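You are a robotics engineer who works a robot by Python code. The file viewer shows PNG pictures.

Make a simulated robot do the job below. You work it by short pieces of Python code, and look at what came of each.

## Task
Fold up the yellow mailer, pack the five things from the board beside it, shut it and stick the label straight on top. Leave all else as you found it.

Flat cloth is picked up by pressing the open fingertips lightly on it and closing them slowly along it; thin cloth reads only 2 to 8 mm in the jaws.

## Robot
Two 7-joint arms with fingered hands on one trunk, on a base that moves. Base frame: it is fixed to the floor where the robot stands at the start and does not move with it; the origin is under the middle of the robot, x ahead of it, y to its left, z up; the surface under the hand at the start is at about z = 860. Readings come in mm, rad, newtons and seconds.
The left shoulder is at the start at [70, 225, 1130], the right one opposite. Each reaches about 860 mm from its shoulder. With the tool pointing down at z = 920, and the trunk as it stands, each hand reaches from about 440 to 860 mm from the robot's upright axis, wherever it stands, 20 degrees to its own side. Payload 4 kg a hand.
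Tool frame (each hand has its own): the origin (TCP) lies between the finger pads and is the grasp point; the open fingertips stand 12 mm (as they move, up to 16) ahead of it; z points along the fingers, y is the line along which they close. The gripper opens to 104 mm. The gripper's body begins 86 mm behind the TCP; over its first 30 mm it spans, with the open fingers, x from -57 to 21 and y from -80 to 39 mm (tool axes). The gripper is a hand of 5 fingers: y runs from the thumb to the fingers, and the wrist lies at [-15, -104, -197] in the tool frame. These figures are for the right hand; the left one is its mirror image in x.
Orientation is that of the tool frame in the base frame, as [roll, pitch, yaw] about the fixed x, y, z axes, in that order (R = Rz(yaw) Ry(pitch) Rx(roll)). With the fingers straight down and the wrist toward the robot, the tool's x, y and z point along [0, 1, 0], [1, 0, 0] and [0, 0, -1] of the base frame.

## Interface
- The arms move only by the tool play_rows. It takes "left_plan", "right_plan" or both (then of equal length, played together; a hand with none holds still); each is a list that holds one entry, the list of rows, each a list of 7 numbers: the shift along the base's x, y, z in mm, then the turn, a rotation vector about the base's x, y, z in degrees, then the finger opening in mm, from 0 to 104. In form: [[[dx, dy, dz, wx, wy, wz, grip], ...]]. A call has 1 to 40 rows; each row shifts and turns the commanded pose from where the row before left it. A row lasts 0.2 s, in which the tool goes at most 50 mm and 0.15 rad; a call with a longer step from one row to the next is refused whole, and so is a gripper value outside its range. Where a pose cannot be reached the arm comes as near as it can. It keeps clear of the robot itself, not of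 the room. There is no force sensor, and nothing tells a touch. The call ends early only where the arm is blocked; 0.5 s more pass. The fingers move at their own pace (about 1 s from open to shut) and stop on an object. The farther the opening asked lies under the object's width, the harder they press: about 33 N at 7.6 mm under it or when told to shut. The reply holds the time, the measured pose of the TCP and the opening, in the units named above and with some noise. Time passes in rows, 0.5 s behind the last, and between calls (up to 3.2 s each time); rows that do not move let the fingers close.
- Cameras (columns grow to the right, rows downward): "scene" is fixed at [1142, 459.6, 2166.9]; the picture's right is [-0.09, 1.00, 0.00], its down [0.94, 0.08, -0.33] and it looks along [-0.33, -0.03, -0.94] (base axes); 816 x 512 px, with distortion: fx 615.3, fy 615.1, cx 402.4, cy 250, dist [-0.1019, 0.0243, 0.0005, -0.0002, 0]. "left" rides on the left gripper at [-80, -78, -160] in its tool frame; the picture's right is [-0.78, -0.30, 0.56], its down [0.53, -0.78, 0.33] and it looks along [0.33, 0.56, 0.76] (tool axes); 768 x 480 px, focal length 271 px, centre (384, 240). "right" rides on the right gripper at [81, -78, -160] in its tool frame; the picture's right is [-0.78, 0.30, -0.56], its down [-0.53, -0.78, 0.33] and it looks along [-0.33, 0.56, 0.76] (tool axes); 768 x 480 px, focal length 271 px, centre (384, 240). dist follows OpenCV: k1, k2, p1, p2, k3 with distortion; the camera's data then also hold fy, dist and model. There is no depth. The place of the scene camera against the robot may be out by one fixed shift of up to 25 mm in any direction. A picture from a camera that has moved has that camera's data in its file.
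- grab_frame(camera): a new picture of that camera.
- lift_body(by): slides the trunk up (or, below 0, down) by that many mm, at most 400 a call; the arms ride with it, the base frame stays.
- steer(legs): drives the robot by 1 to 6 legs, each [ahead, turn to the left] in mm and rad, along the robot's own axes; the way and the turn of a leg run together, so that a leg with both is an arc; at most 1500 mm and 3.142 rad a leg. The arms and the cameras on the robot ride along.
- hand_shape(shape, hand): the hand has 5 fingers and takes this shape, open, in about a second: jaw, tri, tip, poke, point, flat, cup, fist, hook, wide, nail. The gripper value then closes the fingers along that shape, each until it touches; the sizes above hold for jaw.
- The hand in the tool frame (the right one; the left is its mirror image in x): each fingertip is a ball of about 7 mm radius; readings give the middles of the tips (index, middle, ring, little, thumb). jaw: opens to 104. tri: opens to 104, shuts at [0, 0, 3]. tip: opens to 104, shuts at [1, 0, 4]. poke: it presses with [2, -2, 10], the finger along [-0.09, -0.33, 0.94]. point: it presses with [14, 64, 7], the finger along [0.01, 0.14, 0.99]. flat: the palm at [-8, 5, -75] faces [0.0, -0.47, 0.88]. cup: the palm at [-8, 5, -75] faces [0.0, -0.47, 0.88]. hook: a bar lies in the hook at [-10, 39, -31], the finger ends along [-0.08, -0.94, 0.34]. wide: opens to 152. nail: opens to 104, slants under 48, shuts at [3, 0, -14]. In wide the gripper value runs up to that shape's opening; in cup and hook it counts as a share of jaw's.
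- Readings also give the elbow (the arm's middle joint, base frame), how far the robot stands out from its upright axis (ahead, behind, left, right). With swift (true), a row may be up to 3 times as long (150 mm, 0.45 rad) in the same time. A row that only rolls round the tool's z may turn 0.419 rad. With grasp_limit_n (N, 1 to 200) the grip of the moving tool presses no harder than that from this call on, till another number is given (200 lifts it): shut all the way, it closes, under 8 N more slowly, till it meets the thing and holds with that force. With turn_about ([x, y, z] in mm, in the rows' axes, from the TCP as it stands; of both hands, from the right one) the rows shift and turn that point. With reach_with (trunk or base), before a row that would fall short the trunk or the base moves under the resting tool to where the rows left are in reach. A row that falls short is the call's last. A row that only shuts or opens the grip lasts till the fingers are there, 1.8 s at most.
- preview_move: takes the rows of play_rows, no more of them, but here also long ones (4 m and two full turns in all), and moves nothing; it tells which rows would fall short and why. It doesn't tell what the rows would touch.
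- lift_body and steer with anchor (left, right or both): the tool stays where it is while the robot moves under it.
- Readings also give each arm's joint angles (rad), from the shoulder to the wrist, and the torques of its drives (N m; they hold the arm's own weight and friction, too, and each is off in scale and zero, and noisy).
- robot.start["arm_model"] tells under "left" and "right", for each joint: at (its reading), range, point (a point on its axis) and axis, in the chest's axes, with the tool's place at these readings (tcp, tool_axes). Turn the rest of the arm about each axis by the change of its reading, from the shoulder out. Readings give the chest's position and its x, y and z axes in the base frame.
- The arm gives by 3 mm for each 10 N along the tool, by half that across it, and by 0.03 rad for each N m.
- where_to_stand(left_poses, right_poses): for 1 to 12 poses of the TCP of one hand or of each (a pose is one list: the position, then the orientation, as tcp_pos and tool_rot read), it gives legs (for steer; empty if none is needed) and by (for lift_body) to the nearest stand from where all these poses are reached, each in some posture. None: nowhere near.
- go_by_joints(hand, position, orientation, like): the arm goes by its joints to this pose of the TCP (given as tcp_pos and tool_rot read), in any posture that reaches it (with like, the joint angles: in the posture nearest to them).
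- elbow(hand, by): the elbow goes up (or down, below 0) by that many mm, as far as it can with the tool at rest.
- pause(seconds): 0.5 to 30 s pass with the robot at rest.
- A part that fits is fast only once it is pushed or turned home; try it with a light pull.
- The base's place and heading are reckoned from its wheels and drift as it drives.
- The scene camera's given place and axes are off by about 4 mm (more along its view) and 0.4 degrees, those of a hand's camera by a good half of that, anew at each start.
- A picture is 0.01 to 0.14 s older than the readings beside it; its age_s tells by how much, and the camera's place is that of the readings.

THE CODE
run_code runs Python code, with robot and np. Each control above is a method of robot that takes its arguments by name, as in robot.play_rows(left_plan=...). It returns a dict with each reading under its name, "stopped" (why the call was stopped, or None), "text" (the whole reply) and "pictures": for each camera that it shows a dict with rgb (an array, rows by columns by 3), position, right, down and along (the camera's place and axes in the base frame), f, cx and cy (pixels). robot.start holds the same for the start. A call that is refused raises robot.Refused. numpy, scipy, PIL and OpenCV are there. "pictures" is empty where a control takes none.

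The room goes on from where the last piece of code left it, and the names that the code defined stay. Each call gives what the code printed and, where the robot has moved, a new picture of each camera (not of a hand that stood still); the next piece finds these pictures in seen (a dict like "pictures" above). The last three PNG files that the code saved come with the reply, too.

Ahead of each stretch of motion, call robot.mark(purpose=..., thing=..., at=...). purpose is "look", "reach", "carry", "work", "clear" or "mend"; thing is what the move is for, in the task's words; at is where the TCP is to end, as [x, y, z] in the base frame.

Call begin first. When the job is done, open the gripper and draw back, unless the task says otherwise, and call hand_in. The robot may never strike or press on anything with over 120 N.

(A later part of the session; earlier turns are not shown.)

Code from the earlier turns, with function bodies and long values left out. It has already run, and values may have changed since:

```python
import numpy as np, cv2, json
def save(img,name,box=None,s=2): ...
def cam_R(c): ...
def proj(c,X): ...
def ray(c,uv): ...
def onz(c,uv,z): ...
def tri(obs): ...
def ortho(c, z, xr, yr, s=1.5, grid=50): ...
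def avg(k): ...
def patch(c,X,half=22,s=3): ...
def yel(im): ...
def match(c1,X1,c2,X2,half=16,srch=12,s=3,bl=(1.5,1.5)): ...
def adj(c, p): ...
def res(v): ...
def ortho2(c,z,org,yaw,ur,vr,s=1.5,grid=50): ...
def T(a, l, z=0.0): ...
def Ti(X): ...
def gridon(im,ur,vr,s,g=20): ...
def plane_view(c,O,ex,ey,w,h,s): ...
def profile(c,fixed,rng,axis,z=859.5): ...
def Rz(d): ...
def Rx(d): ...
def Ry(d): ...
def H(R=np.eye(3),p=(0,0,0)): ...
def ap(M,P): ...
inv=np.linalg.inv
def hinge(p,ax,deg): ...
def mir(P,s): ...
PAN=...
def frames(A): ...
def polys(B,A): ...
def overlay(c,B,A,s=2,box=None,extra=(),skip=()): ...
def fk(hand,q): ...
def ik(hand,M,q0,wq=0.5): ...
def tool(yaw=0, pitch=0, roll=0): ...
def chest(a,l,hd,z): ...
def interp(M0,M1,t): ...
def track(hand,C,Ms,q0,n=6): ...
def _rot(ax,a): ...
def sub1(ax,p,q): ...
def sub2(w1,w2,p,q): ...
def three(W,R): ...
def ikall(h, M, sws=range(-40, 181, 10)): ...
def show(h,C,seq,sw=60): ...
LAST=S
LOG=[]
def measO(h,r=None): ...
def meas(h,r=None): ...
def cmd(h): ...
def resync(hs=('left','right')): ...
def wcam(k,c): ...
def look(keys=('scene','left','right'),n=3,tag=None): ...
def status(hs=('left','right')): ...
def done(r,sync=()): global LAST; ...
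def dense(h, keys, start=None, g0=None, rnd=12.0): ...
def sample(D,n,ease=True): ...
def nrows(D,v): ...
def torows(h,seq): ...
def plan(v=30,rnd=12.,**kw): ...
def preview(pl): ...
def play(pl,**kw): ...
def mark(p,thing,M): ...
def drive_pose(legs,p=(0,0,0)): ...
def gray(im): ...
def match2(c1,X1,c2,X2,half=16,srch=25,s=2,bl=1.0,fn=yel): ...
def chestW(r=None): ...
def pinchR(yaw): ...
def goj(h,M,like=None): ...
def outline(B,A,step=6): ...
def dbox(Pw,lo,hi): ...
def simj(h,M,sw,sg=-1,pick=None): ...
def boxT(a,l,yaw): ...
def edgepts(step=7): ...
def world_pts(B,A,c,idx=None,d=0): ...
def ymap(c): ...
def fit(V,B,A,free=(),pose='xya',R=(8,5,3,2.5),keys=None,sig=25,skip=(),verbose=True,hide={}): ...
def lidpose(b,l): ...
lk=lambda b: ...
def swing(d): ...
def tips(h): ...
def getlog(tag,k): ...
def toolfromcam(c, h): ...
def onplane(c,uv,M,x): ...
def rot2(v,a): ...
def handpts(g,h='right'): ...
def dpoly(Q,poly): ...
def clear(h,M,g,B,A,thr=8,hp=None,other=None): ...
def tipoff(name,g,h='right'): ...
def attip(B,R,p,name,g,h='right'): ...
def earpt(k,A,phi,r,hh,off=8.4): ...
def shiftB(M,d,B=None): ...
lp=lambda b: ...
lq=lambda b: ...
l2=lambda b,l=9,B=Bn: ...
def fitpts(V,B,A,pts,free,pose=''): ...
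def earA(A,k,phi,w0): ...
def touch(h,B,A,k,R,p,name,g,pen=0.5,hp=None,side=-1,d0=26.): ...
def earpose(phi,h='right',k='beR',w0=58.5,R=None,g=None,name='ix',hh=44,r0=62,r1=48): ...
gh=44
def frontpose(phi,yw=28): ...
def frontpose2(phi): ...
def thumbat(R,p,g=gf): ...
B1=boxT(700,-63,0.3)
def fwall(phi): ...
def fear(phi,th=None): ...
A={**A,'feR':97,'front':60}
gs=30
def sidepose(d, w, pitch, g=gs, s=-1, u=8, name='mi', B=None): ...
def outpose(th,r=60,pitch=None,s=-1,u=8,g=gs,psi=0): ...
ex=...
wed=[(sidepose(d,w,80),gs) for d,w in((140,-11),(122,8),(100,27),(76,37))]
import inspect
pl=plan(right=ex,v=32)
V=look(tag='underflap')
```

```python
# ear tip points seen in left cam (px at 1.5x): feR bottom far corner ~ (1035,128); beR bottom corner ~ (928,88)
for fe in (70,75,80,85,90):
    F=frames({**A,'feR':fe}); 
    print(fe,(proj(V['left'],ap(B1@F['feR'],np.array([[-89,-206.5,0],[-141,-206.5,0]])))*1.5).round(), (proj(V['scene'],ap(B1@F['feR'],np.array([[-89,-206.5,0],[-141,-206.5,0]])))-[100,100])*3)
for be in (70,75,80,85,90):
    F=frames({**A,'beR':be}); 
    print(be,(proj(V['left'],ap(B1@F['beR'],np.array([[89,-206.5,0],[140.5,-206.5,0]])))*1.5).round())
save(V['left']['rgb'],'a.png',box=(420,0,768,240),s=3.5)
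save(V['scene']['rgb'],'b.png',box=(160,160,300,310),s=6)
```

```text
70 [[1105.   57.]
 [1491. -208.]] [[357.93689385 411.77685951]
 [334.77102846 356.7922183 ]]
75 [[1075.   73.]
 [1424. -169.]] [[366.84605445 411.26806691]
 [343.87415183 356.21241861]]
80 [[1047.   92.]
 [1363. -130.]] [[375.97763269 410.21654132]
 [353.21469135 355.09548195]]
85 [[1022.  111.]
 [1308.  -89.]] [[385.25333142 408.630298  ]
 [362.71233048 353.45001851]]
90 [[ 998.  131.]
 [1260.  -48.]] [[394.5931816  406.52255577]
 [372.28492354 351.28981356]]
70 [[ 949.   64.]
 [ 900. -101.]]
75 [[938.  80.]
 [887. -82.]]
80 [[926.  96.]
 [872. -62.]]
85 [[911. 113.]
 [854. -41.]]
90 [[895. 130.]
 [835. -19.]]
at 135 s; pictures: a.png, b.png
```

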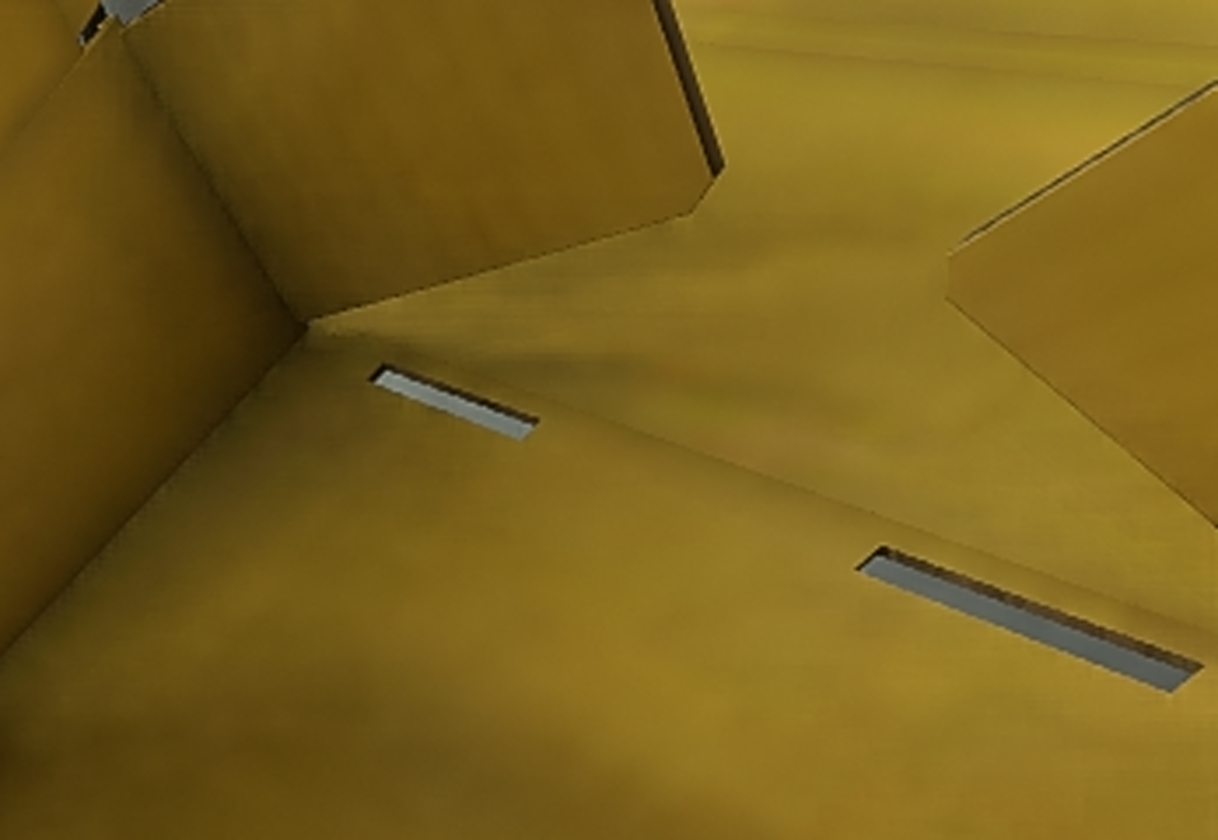

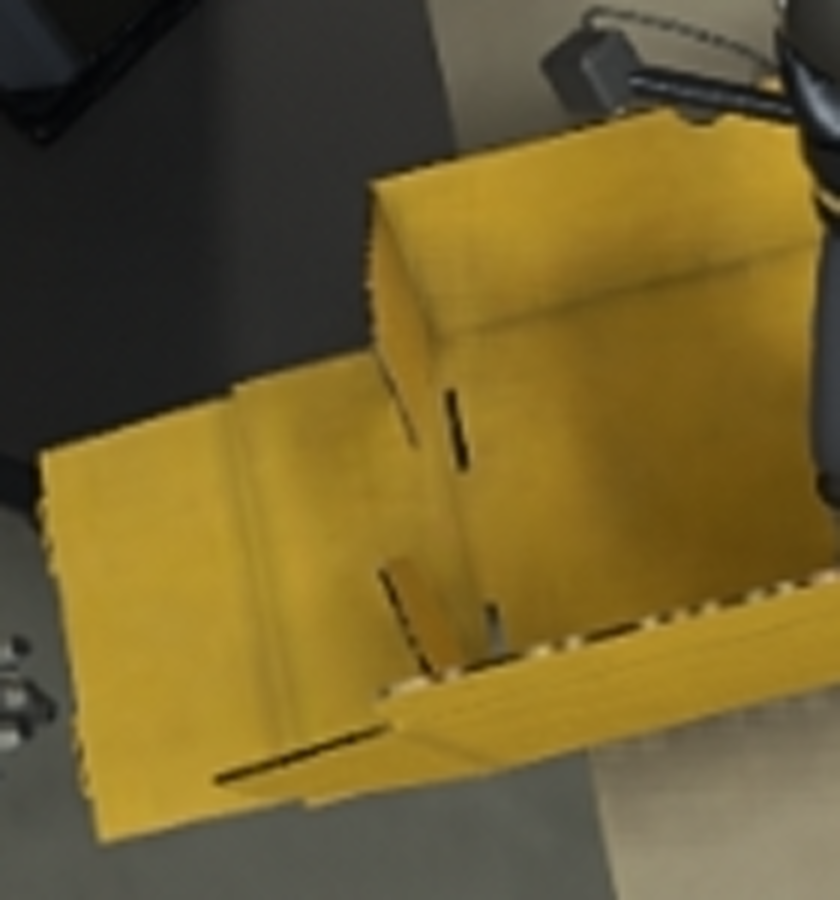

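```python
A.update(feR=83,beR=79)
keys=wed+[(outpose(th),gs) for th in (45,60,75,90)]
for (M,g),th in zip(keys,(2,12,25,38,45,60,75,90)):
    print(th,ap(inv(B1),M[:3,3]).round(),clear('right',M,g,B1,{**A,'outR':th},thr=12,other=('left',meas('left'),gh)))
pl=plan(right=keys,v=22)
preview(pl)
mark('work','right side wall of the mailer',keys[-1][0])
r=play(pl); status()
A['outR']=90
V=look(tag='out90')
save(overlay(V['scene'],B1,A,s=3,box=(100,100,500,400)),'a.png',s=1)
save(overlay(V['right'],B1,A,s=1.5),'b.png',s=1)
save(overlay(V['left'],B1,A,s=1.5),'c.png',s=1)
```

```text
2 [  -3. -279.  -31.] inR:miM0
12 [  -3. -261.  -12.] inR:miM2
25 [  -3. -239.    7.] inR:miM9
38 [  -3. -215.   17.] outR:miT11 brR:miT9 inR:miT9
45 [  -3. -187.   16.] outR:miT-0 brR:miT4 inR:miM6
60 [  -3. -176.   28.] outR:miT-0 brR:miT7 inR:miM11
75 [  -3. -162.   35.] beR:riT6 outR:miT-0 brR:riT8
90 [  -3. -150.   41.] feR:ixT9 beR:riT-7 outR:miT-0 brR:miT9
12 rows: every row is in reach
right fingertips at the last pose, as now bent (base frame): [[713.0, 49.0, 923.0], [729.0, 55.0, 923.0], [745.0, 57.0, 925.0], [763.0, 52.0, 930.0], [723.0, 38.0, 880.0]]
t 138.0 stopped None
left T [723.6 -25.5 875.3] err [ 0.4 -0.6  6.1] rot err [ 0.1 -0.5 -0.3] grip 43.7 q [ 1.22  0.08 -1.    0.91  1.09 -1.11 -0.22] elbow [ 320.   17. 1030.]
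right T [ 695.4 -212.6  903.3] err [-2.2 -0.7  1.1] rot err [ 0.1  0.1 -0.1] grip 29.7 q [ 0.76  1.01 -1.3   1.56  0.66  0.86  0.47] elbow [ 594. -683.  996.]
at 138 s; pictures: scene, right, a.png, b.png, c.png
```

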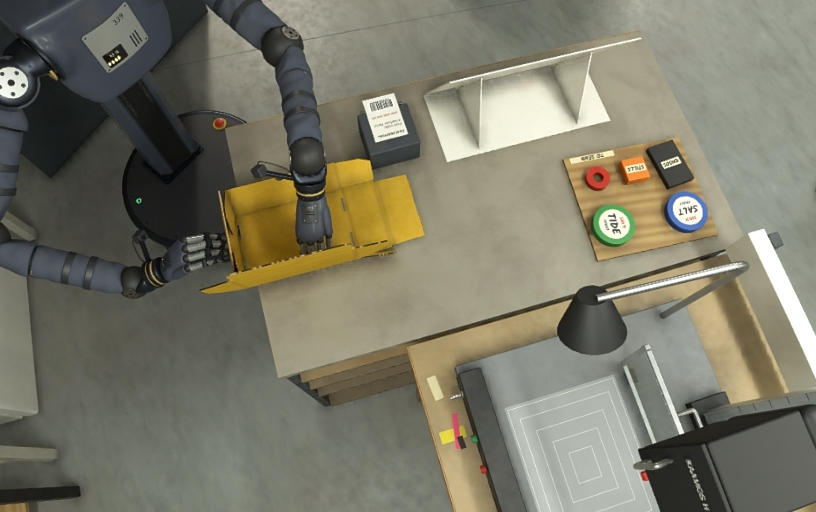

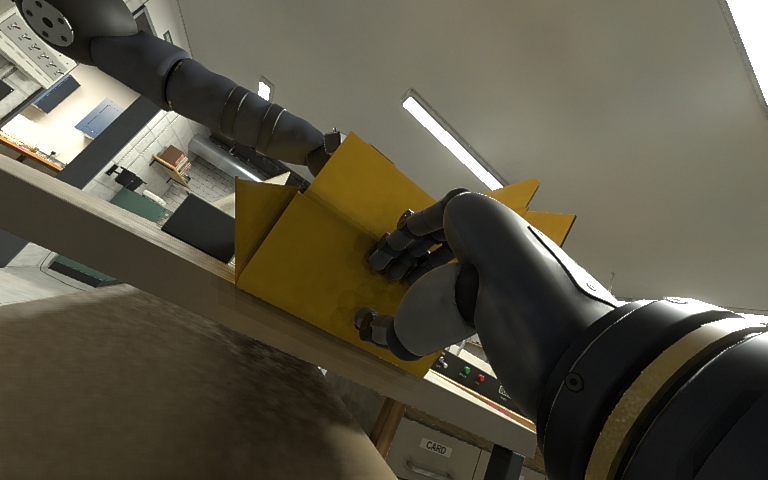

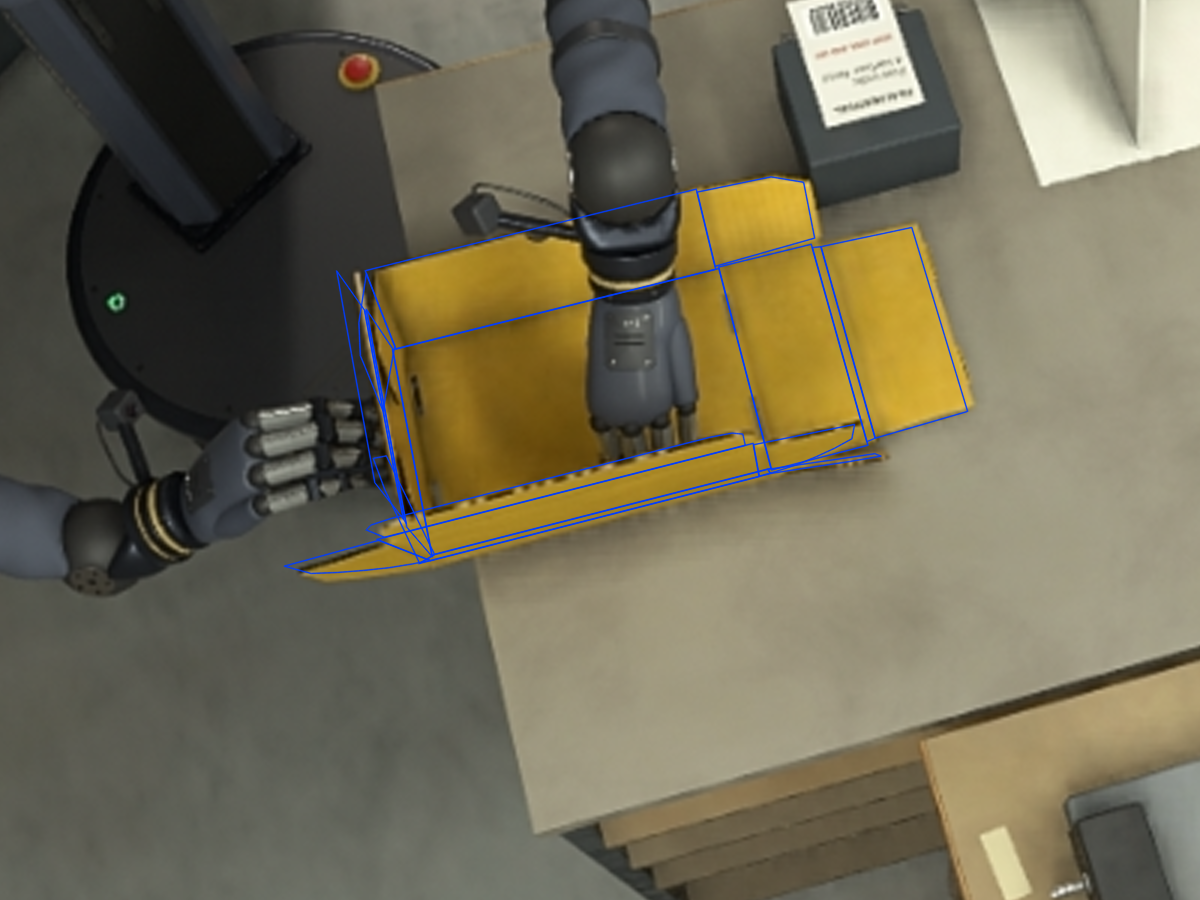

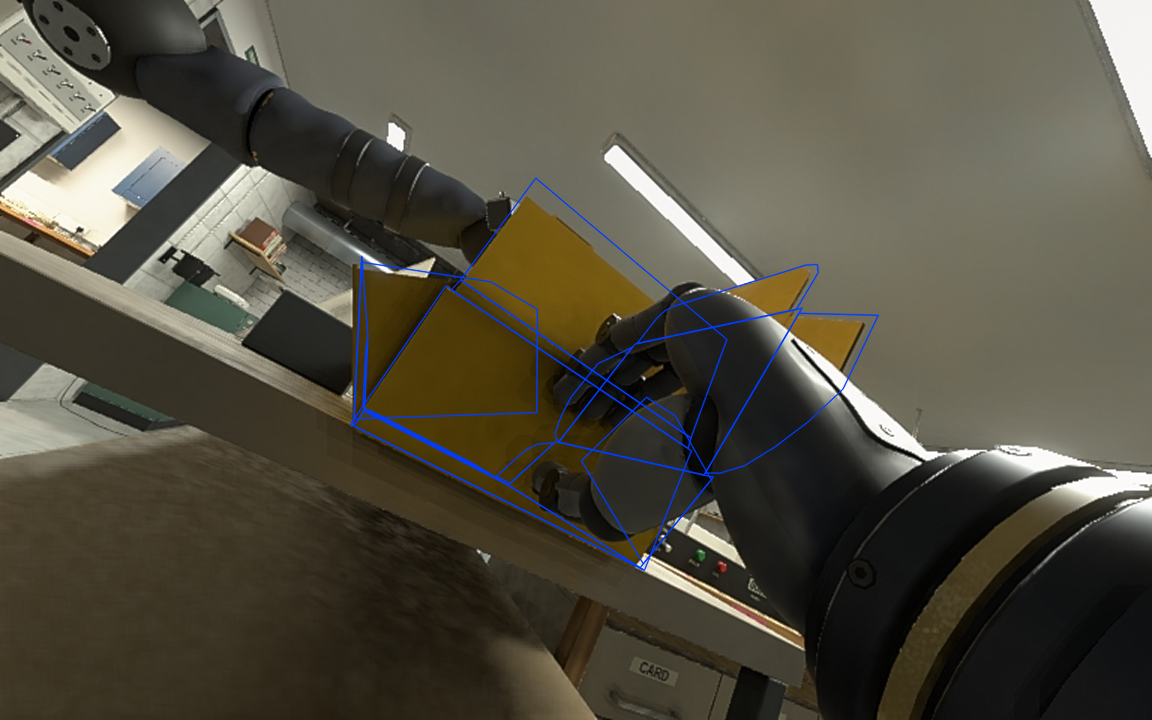

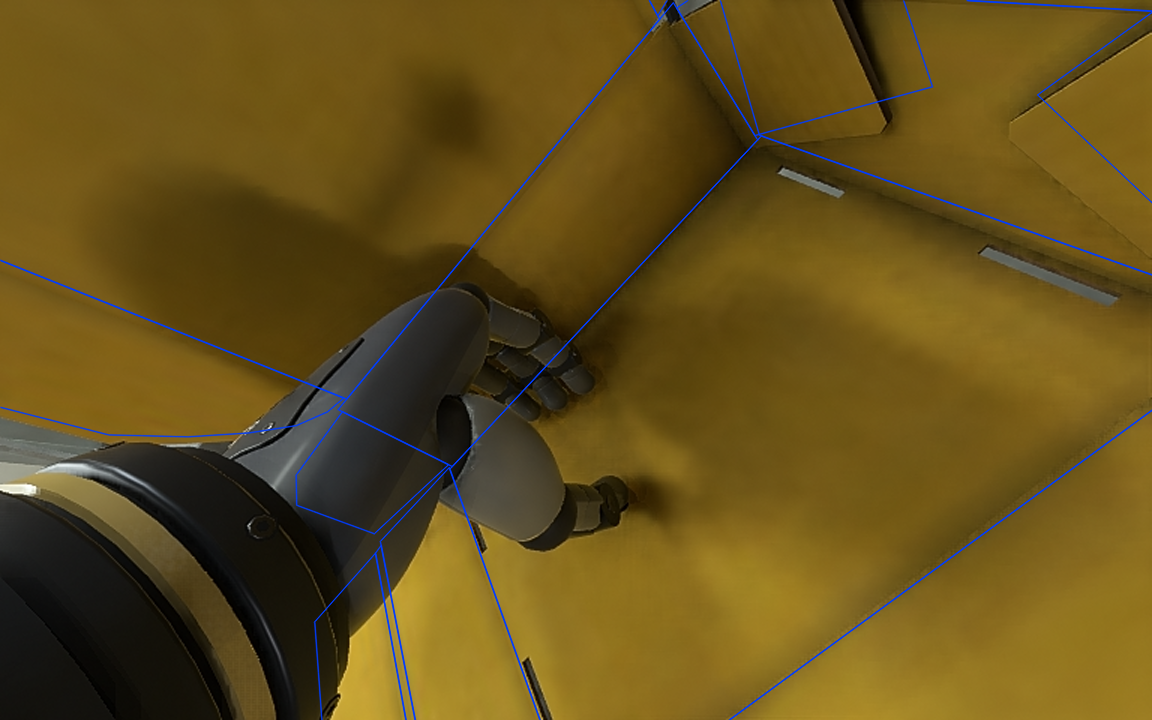

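```python
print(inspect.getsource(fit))
A.update(feR=91,beR=91)
B2,A2=fit(V,B1,A,['outR','inR','front','feR','beR'],'xyzra',('scene','left','right'),skip=('lid','tuck','dustL','dustR','back'))
save(overlay(V['scene'],B2,A2,s=3,box=(100,100,500,400)),'a.png',s=1)
save(overlay(V['right'],B2,A2,s=1.5),'b.png',s=1)
save(overlay(V['left'],B2,A2,s=1.5),'c.png',s=1)
```

```text
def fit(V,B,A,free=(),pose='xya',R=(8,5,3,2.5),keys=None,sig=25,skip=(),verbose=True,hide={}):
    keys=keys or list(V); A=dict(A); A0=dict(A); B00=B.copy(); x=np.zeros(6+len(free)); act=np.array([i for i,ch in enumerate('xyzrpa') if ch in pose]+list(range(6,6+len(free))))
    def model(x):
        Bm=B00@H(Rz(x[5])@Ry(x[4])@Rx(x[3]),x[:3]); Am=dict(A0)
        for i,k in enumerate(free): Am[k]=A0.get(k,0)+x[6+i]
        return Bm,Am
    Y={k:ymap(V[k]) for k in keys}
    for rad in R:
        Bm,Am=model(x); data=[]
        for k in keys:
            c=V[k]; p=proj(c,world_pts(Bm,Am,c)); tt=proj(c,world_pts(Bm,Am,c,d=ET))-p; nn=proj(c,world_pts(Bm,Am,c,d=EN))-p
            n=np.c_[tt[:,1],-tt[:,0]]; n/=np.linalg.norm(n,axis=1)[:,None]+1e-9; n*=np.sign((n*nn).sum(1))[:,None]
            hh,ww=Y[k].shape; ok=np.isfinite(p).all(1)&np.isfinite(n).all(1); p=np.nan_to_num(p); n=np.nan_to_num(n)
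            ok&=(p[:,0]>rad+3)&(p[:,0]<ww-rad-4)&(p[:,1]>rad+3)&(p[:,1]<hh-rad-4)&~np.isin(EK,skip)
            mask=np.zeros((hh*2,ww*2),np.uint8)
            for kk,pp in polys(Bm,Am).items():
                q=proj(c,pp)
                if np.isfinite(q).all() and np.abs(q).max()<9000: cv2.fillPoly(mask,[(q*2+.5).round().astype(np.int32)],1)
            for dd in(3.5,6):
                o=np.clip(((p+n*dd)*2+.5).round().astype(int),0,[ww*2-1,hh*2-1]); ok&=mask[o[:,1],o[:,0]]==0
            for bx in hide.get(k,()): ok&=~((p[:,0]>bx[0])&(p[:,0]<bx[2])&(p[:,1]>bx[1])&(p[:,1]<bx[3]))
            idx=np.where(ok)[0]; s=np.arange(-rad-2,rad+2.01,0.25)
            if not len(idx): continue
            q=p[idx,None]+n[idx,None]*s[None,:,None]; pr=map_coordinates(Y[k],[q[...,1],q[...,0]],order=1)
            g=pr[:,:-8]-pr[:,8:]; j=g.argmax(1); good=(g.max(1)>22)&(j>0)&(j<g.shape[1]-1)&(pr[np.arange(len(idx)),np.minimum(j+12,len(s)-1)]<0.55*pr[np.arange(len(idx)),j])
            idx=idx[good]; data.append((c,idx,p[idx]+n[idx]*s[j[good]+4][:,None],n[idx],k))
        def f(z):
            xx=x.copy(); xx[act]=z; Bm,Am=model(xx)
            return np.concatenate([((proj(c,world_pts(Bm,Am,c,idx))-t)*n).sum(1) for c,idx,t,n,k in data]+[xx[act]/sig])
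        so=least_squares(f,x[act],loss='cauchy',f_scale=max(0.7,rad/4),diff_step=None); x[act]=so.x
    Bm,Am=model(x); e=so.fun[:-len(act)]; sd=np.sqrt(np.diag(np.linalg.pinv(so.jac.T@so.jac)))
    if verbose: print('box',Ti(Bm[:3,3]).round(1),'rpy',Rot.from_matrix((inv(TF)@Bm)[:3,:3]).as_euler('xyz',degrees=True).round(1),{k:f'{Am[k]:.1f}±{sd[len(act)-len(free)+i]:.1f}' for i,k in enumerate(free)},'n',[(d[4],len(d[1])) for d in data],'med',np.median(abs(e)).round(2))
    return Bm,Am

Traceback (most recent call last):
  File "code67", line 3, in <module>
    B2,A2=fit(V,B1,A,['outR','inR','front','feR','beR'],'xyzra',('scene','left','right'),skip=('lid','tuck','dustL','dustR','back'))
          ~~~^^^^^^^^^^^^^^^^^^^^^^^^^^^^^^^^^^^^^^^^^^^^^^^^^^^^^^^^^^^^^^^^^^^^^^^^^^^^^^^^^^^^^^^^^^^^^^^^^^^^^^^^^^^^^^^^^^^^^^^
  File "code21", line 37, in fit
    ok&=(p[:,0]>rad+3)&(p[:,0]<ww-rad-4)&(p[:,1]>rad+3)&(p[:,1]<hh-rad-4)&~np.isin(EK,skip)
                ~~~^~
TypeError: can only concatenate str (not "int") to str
at 138 s; pictures: none, as the robot has not moved
```

```python
B2,A2=fit(V,B1,A,['outR','inR','front'],'xyzra',keys=('scene','right'),skip=('lid','tuck','dustL','dustR','back'))
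save(overlay(V['scene'],B2,A2,s=3,box=(100,100,500,400)),'a.png',s=1)
save(overlay(V['right'],B2,A2,s=1.5),'b.png',s=1)
save(overlay(V['left'],B2,A2,s=1.5),'c.png',s=1)
```

```text
box [699.3 -56.1 856.5] rpy [-1.3  0.   1.2] {'outR': '87.0±0.6', 'inR': '11.7±1.0', 'front': '55.9±0.4'} n [('scene', 214), ('right', 103)] med 0.72
at 138 s; pictures: a.png, b.png, c.png
```

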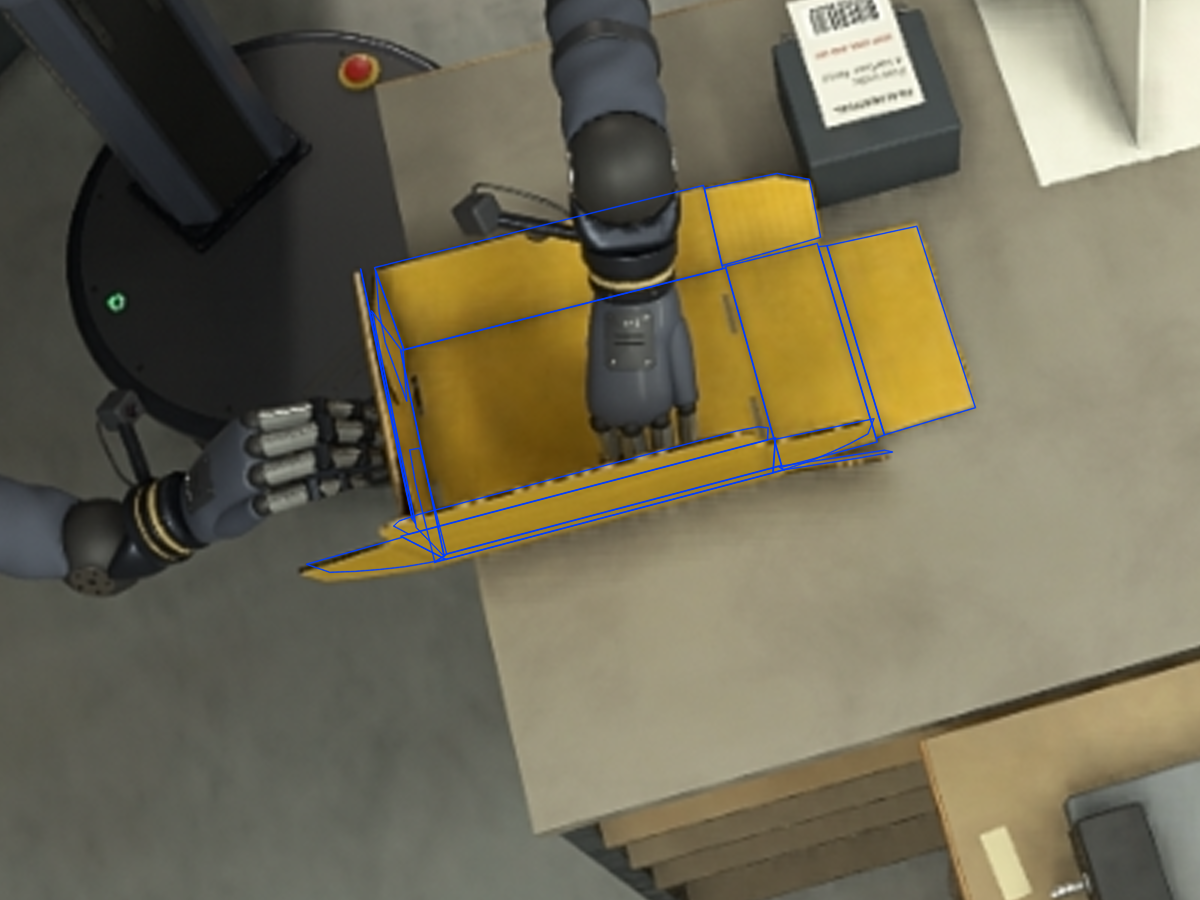

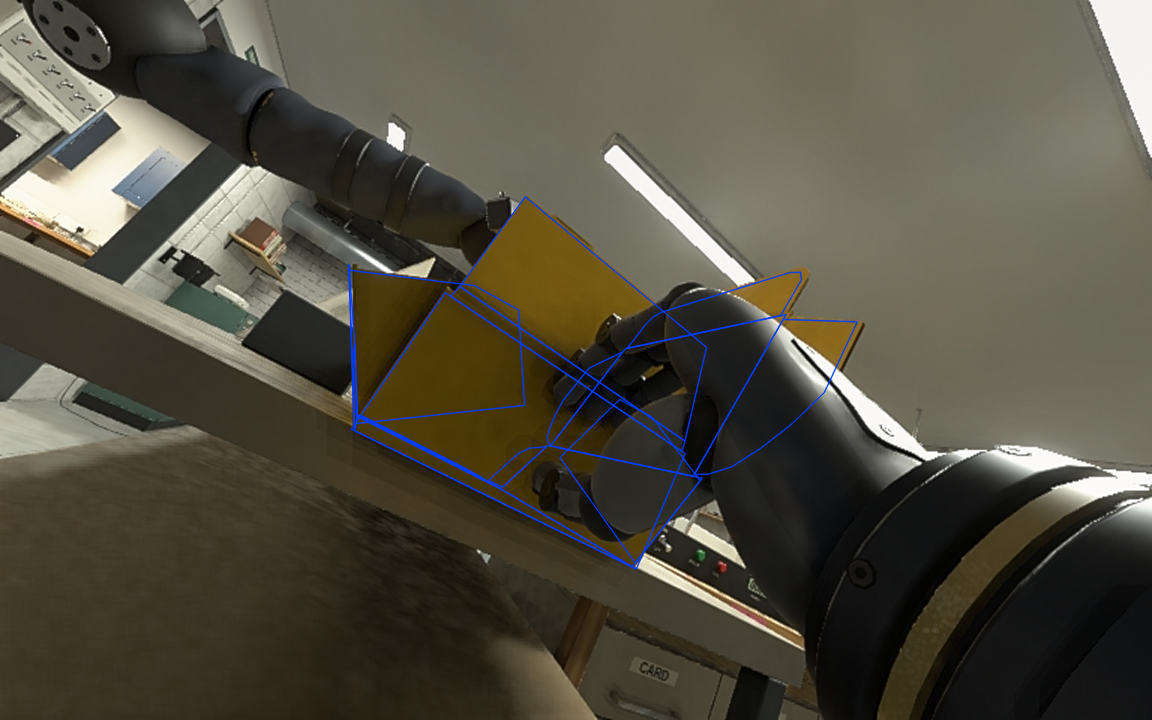

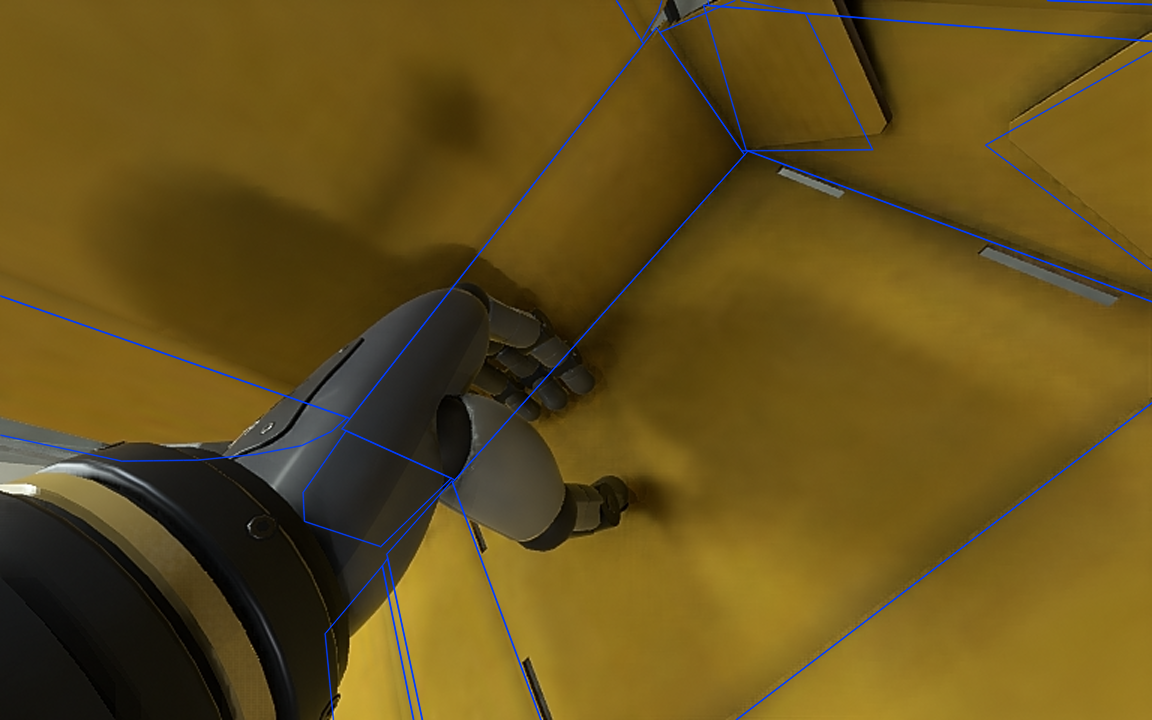

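```python
B1=boxT(699.5,-58,0.8); A.update(outR=87,inR=8)
for th in (100,110,120,125,130,135):
    Am={**A,'outR':th,'feR':140,'beR':140}
    M=outpose(th,u=10)
    print(th,ap(inv(B1),M[:3,3]).round(),'L:',clear('left',meas('left'),gh,B1,Am,thr=40),'| R:',clear('right',M,gs,B1,Am,thr=15,other=('left',meas('left'),gh)))
q=track('right',chestW(),[(str(th),outpose(th,u=10)) for th in (100,110,120,130)],LAST['right_joint angles'])
print([k for k in LAST.keys()])
print(LAST['text'][:1500])
```

```text
100 [  -1. -142.   44.] L: base:miT-1 back:riT18 lid:liP36 table:miT1 | R: outR:miT-0 brR:miT9 inR:riT14
110 [  -1. -134.   45.] L: base:miT-1 back:riT18 lid:liP36 inR:cam32 table:miT1 | R: outR:miT-0 brR:miT9 inR:riT14
120 [  -1. -126.   45.] L: base:miT-1 back:riT18 lid:liP36 inR:cam30 table:miT1 | R: outR:miT-0 brR:miT9 inR:riT15
125 [  -1. -122.   45.] L: base:miT-1 back:riT18 lid:liP36 inR:cam35 table:miT1 | R: outR:miT-0 brR:miT9 inR:riT15
130 [  -1. -117.   42.] L: base:miT-1 back:riT18 lid:liP36 inR:palm30 table:miT1 | R: base:thT14 outR:miT-0 brR:miT9 inR:riT15
135 [  -1. -113.   39.] L: base:miT-1 back:riT18 lid:liP36 inR:ixP20 table:miT1 | R: base:thT11 outR:miT-0 brR:miT9 inR:miT15
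100        err   0.0 q [ 0.88  1.05 -1.36  1.62  0.59  0.66  0.58] elbow [ 601. -685. 1018.] wrist [ 719. -423.  899.] d 471.0
110        err   0.0 q [ 1.03  1.07 -1.46  1.68  0.49  0.47  0.73] elbow [ 611. -684. 1043.] wrist [ 718. -413.  937.] d 456.0
120        err   0.0 q [ 1.27  1.07 -1.67  1.72  0.36  0.32  0.94] elbow [ 624. -674. 1077.] wrist [ 718. -397.  973.] d 447.0
130        err   0.0 q [ 1.41  1.03 -1.81  1.72  0.3   0.26  1.05] elbow [ 632. -660. 1096.] wrist [ 718. -382.  987.] d 447.0
['stopped', 'text', 't', 'left_tcp_pos', 'left_tool_rot', 'left_grip_width', 'left_shape', 'left_fingertips', 'left_joint angles', 'left_joint torques', 'left_elbow', 'right_tcp_pos', 'right_tool_rot', 'right_grip_width', 'right_shape', 'right_fingertips', 'right_joint angles', 'right_joint torques', 'right_elbow', "right joints allow a turn about the tool's z of", 'trunk travel left (down, up)', 'robot x, y, heading', 'stands out', 'chest position', 'chest axes', 'pictures']
t: 138.0
left_tcp_pos: [683.0, 226.0, 875.3]
left_tool_rot: [3.132, -0.001, 1.668]
left_grip_width: 43.7
left_shape: jaw
left_fingertips: [[-6.8, 28.6, 4.2], [10.9, 28.6, 3.8], [27.4, 28.8, 0.1], [42.3, 32.1, -12.4], [0.6, -29.5, 2.5]]
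left_joint angles: [1.222, 0.082, -0.995, 0.909, 1.087, -1.108, -0.216]
left_joint torques: [15.25, -1.69, 4.49, 3.89, 0.21, 0.14, 0.19]
left_elbow: [289.2, 128.4, 1029.9]
right_tcp_pos: [720.5, 40.6, 903.3]
right_tool_rot: [1.866, -0.001, -2.789]
right_grip_width: 29.7
right_shape: jaw
right_fingertips: [[5.6, 21.1, 3.5], [-10.8, 21.7, 4.7], [-27.1, 23.6, -0.7], [-41.9, 24.7, -12.5], [-0.4, -23.1, 3.4]]
right_joint angles: [0.757, 1.012, -1.297, 1.557, 0.66, 0.86, 0.468]
right_joint torques: [12.05, 5.44, 9.22, 1.27, 0.43, 1.12, -0.04]
right_elbow: [785.9, -436.2, 995.5]
right joints allow a turn about the tool's z of: [1.571, -4.014]
trunk travel left (down, up): [-625.0, 315.0]
robot x, y, heading: [262.8, -318.9, 0.966]
stands out: [762.0, 270.0, 317.0, 566.0]
chest position: [260.9, -323.7, 1130.1]
chest axes: [[0.5723, 0.8201, 0.001], [-0.8201, 0.5723, 0.0], [-0.0006, -0.0008, 1.0]]
at 138 s; pictures: none, as the robot has not moved
```

```python
print([(t,k) for t,k,c,o in LOG[-12:]])
c=[wcam(k,c) for t,k,c,o in LOG[-9:-6] if k=='right'][0]
Bo=boxT(700,-63,0.3)
ims=[]
for fe in (160,174):
    ims.append(overlay(c,Bo,{**A,'feR':fe,'outR':-2,'inR':0,'front':60},s=5,box=(310,230,420,380),skip=[k for k in PAN if k not in('front','feR')]))
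save(np.hstack(ims),'a.png',s=1)
```

```text
[('fe170', 'scene'), ('fe170', 'left'), ('fe170', 'right'), (None, 'scene'), (None, 'left'), (None, 'right'), ('underflap', 'scene'), ('underflap', 'left'), ('underflap', 'right'), ('out90', 'scene'), ('out90', 'left'), ('out90', 'right')]
at 138 s; pictures: a.png
```

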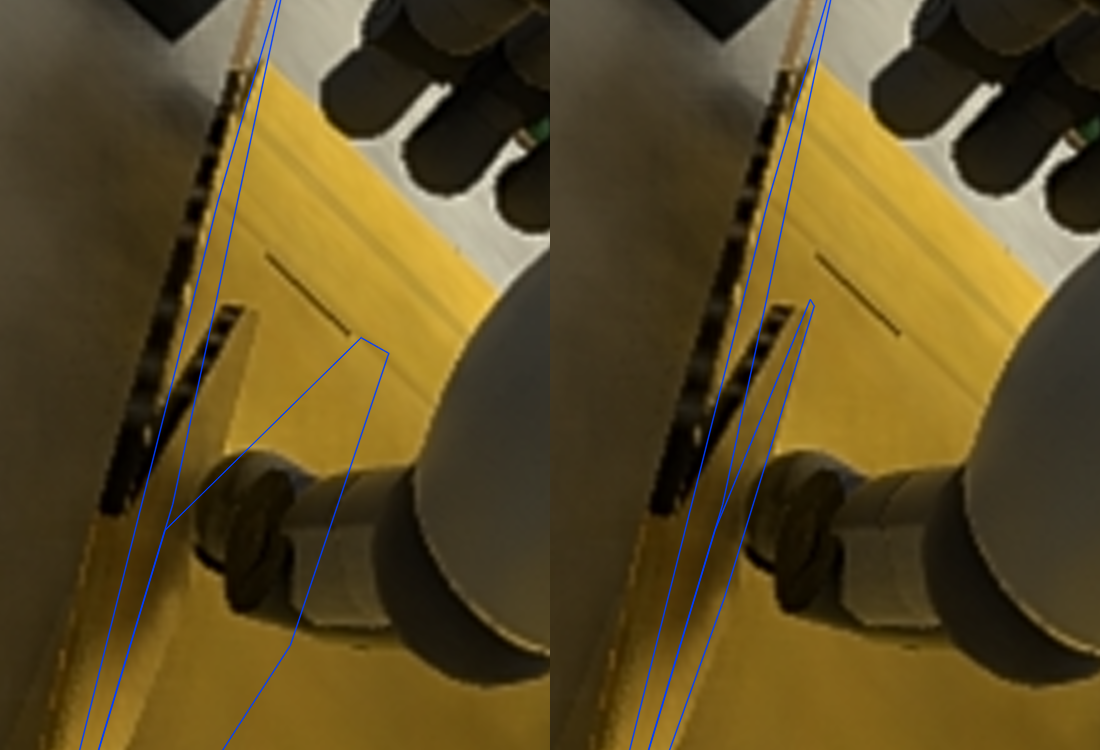

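```python
keys=[(outpose(th,u=10),gs) for th in (100,112,125)]
pl=plan(right=keys,v=14)
preview(pl)
mark('work','right side wall of the mailer',keys[-1][0])
r=play(pl); status()
A.update(outR=125,feR=145,beR=148)
V=look(tag='out125')
save(overlay(V['scene'],B1,A,s=3,box=(100,100,500,400)),'a.png',s=1)
save(overlay(V['right'],B1,A,s=1.5),'b.png',s=1)
save(overlay(V['left'],B1,A,s=1.5),'c.png',s=1)
```

```text
12 rows: every row is in reach
right fingertips at the last pose, as now bent (base frame): [[701.0, 88.0, 917.0], [717.0, 95.0, 917.0], [732.0, 99.0, 921.0], [749.0, 98.0, 932.0], [719.0, 58.0, 890.0]]
t 140.9 stopped None
left T [724.3 -27.1 876. ] err [ 1.6 -1.8  6.8] rot err [ 0.2 -0.2 -0.3] grip 42.5 q [ 1.22  0.08 -1.    0.91  1.09 -1.11 -0.22] elbow [ 319.   16. 1030.]
right T [ 701.2 -182.1  910.2] err [ 1.6 -1.6  4.2] rot err [ 0.5  0.1 -0. ] grip 31.2 q [ 1.41  1.05 -1.79  1.74  0.28  0.27  1.07] elbow [ 630. -666. 1099.]
at 141 s; pictures: scene, right, a.png, b.png, c.png
```

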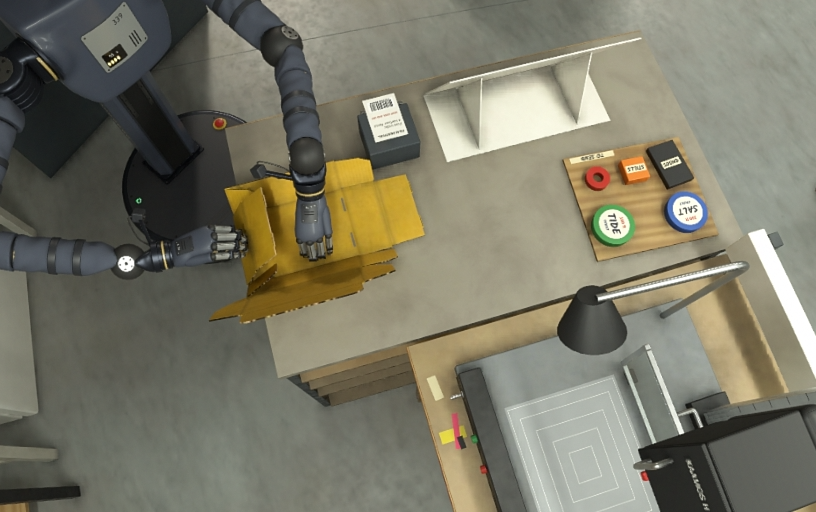

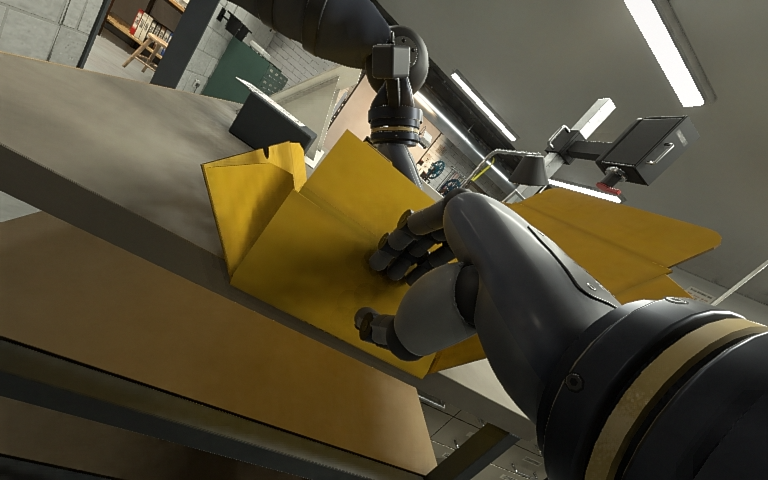

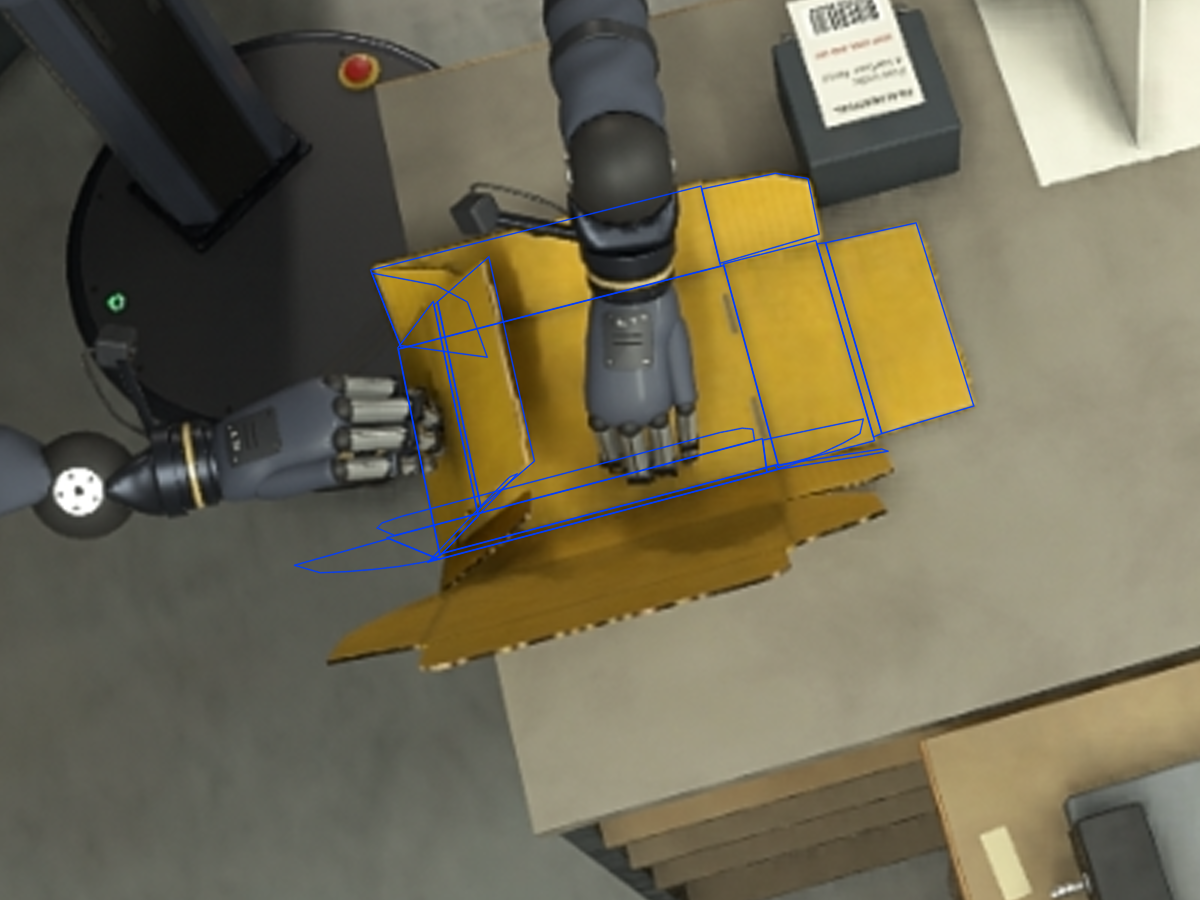

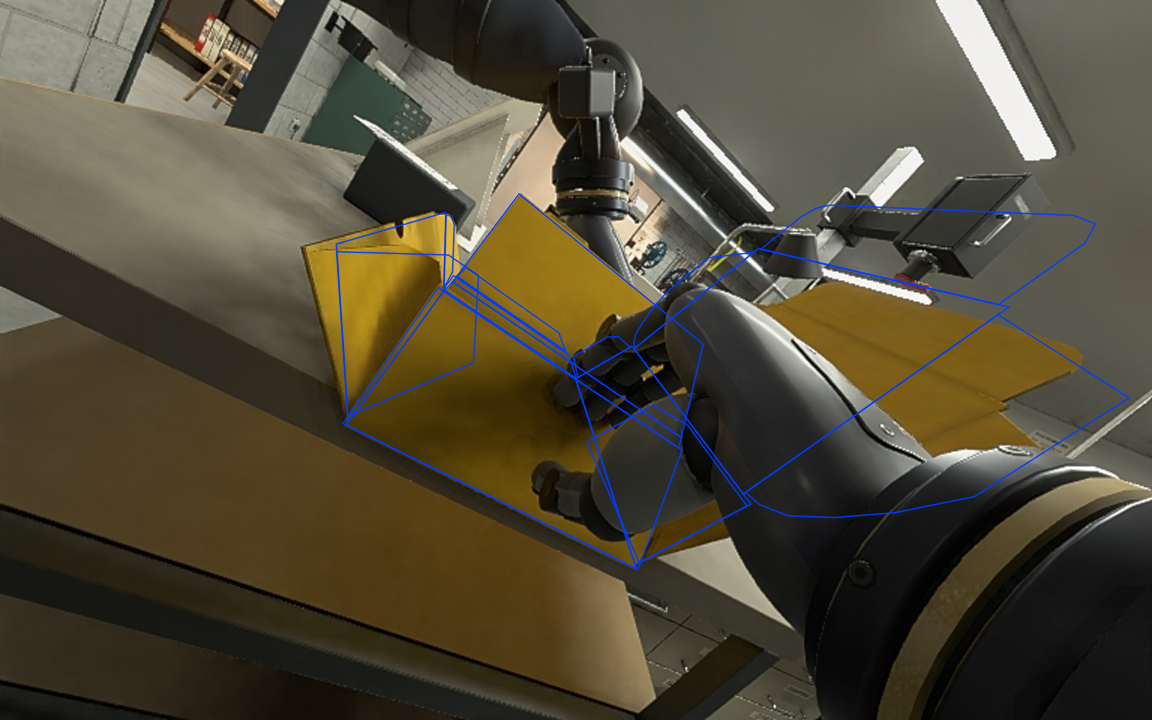

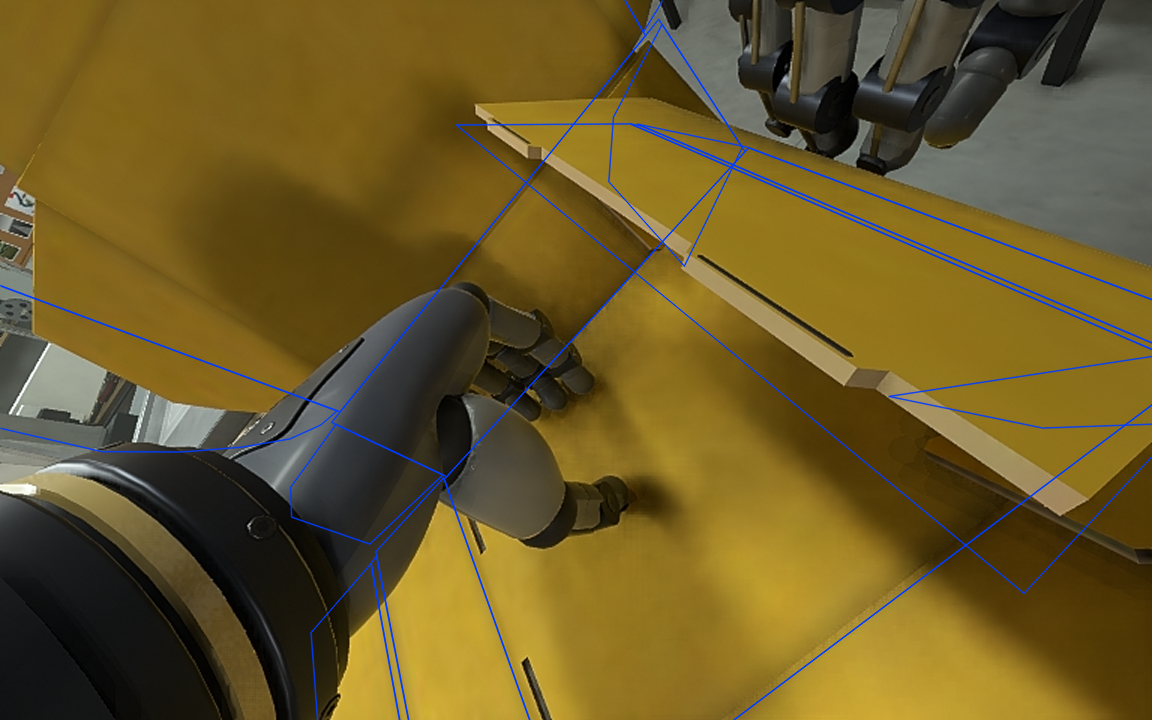

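```python
keys=[(outpose(108,u=10),gs),(sidepose(12,66,62,u=10),gs),(sidepose(50,78,62,u=10),gs),(sidepose(95,96,60,u=10),gs),(sidepose(132,135,54,u=8),gs),(sidepose(128,200,42,u=4),36)]
for (M,g) in keys:
    print(ap(inv(B1),M[:3,3]).round(),[clear('right',M,g,B1,{**A,'outR':th,'feR':83,'beR':79},thr=12) for th in (42,55)])
q=track('right',chestW(),[(str(i),k[0]) for i,k in enumerate(keys)],LAST['right_joint angles'])
gr=44
HR=lambda z,yaw=70,u=-8,v=-58: B1@H(tool(yaw,0,0),(u,v,z))
q=track('right',chestW(),[('0',keys[-1][0]),('over',B1@H(tool(80,22,0),(-6,-150,185))),('in',HR(100)),('down',HR(10))],q)
pl=plan(right=keys,v=28); preview(pl)
```

```text
[  -1. -136.   45.] ['beR:liM-7 outR:thM-9 brR:thP-1 inR:palm-18', 'beR:liM-7 outR:thT-8 inR:palm-16']
[  -1. -157.   50.] ['beR:riT-5 outR:thT-6 brR:thM6 inR:palm-16', 'beR:riT-5 outR:thT4 brR:liM11 inR:ixP-9']
[  -1. -195.   62.] ['outR:thT11 brR:thT11 inR:liP-5', 'outR:miT12 brR:miT5 inR:riT-7']
[  -1. -241.   80.] ['inR:ixT-7', '']
[  -3. -279.  121.] ['', '']
[  -7. -278.  190.] ['', '']
0          err   0.0 q [ 1.    1.07 -1.43  1.67  0.51  0.51  0.69] elbow [ 609. -686. 1037.] wrist [ 718. -415.  930.] d 460.0
1          err   0.0 q [ 0.9   1.1  -1.38  1.66  0.57  0.64  0.61] elbow [ 599. -699. 1029.] wrist [ 719. -438.  911.] d 463.0
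2          err   0.0 q [ 0.9   1.21 -1.38  1.71  0.57  0.7   0.64] elbow [ 587. -728. 1049.] wrist [ 719. -476.  923.] d 450.0
3          err   0.0 q [ 0.93  1.35 -1.4   1.78  0.52  0.73  0.73] elbow [ 569. -761. 1078.] wrist [ 720. -521.  950.] d 435.0
4          err   0.0 q [ 1.03  1.52 -1.38  1.88  0.33  0.67  1.01] elbow [ 542. -793. 1114.] wrist [ 718. -558. 1014.] d 410.0
5          err   0.0 q [ 1.24  1.55 -1.24  1.96 -0.36  0.59  1.87] elbow [ 535. -799. 1128.] wrist [ 714. -545. 1128.] d 389.0
0          err   0.0 q [ 1.24  1.55 -1.24  1.96 -0.36  0.59  1.87] elbow [ 535. -799. 1128.] wrist [ 714. -545. 1128.] d 389.0
over       err   0.0 q [ 2.36  0.95 -2.39  1.93 -1.04  0.28  2.95] elbow [ 601. -669. 1263.] wrist [ 683. -379. 1190.] d 399.0
in         err  21.2 q [ 2.2   0.36 -2.52  1.51 -0.63  0.42  2.95] elbow [ 601. -480. 1301.] wrist [ 699. -221. 1159.] d 494.0
down       err  24.5 q [ 2.    0.36 -2.52  1.48 -0.72  0.28  2.95] elbow [ 624. -463. 1247.] wrist [ 704. -222. 1067.] d 501.0
13 rows: every row is in reach
right fingertips at the last pose, as now bent (base frame): [[752.0, -61.0, 1063.0], [767.0, -53.0, 1064.0], [782.0, -49.0, 1067.0], [799.0, -50.0, 1078.0], [768.0, -89.0, 1034.0]]
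at 141 s; pictures: scene
```

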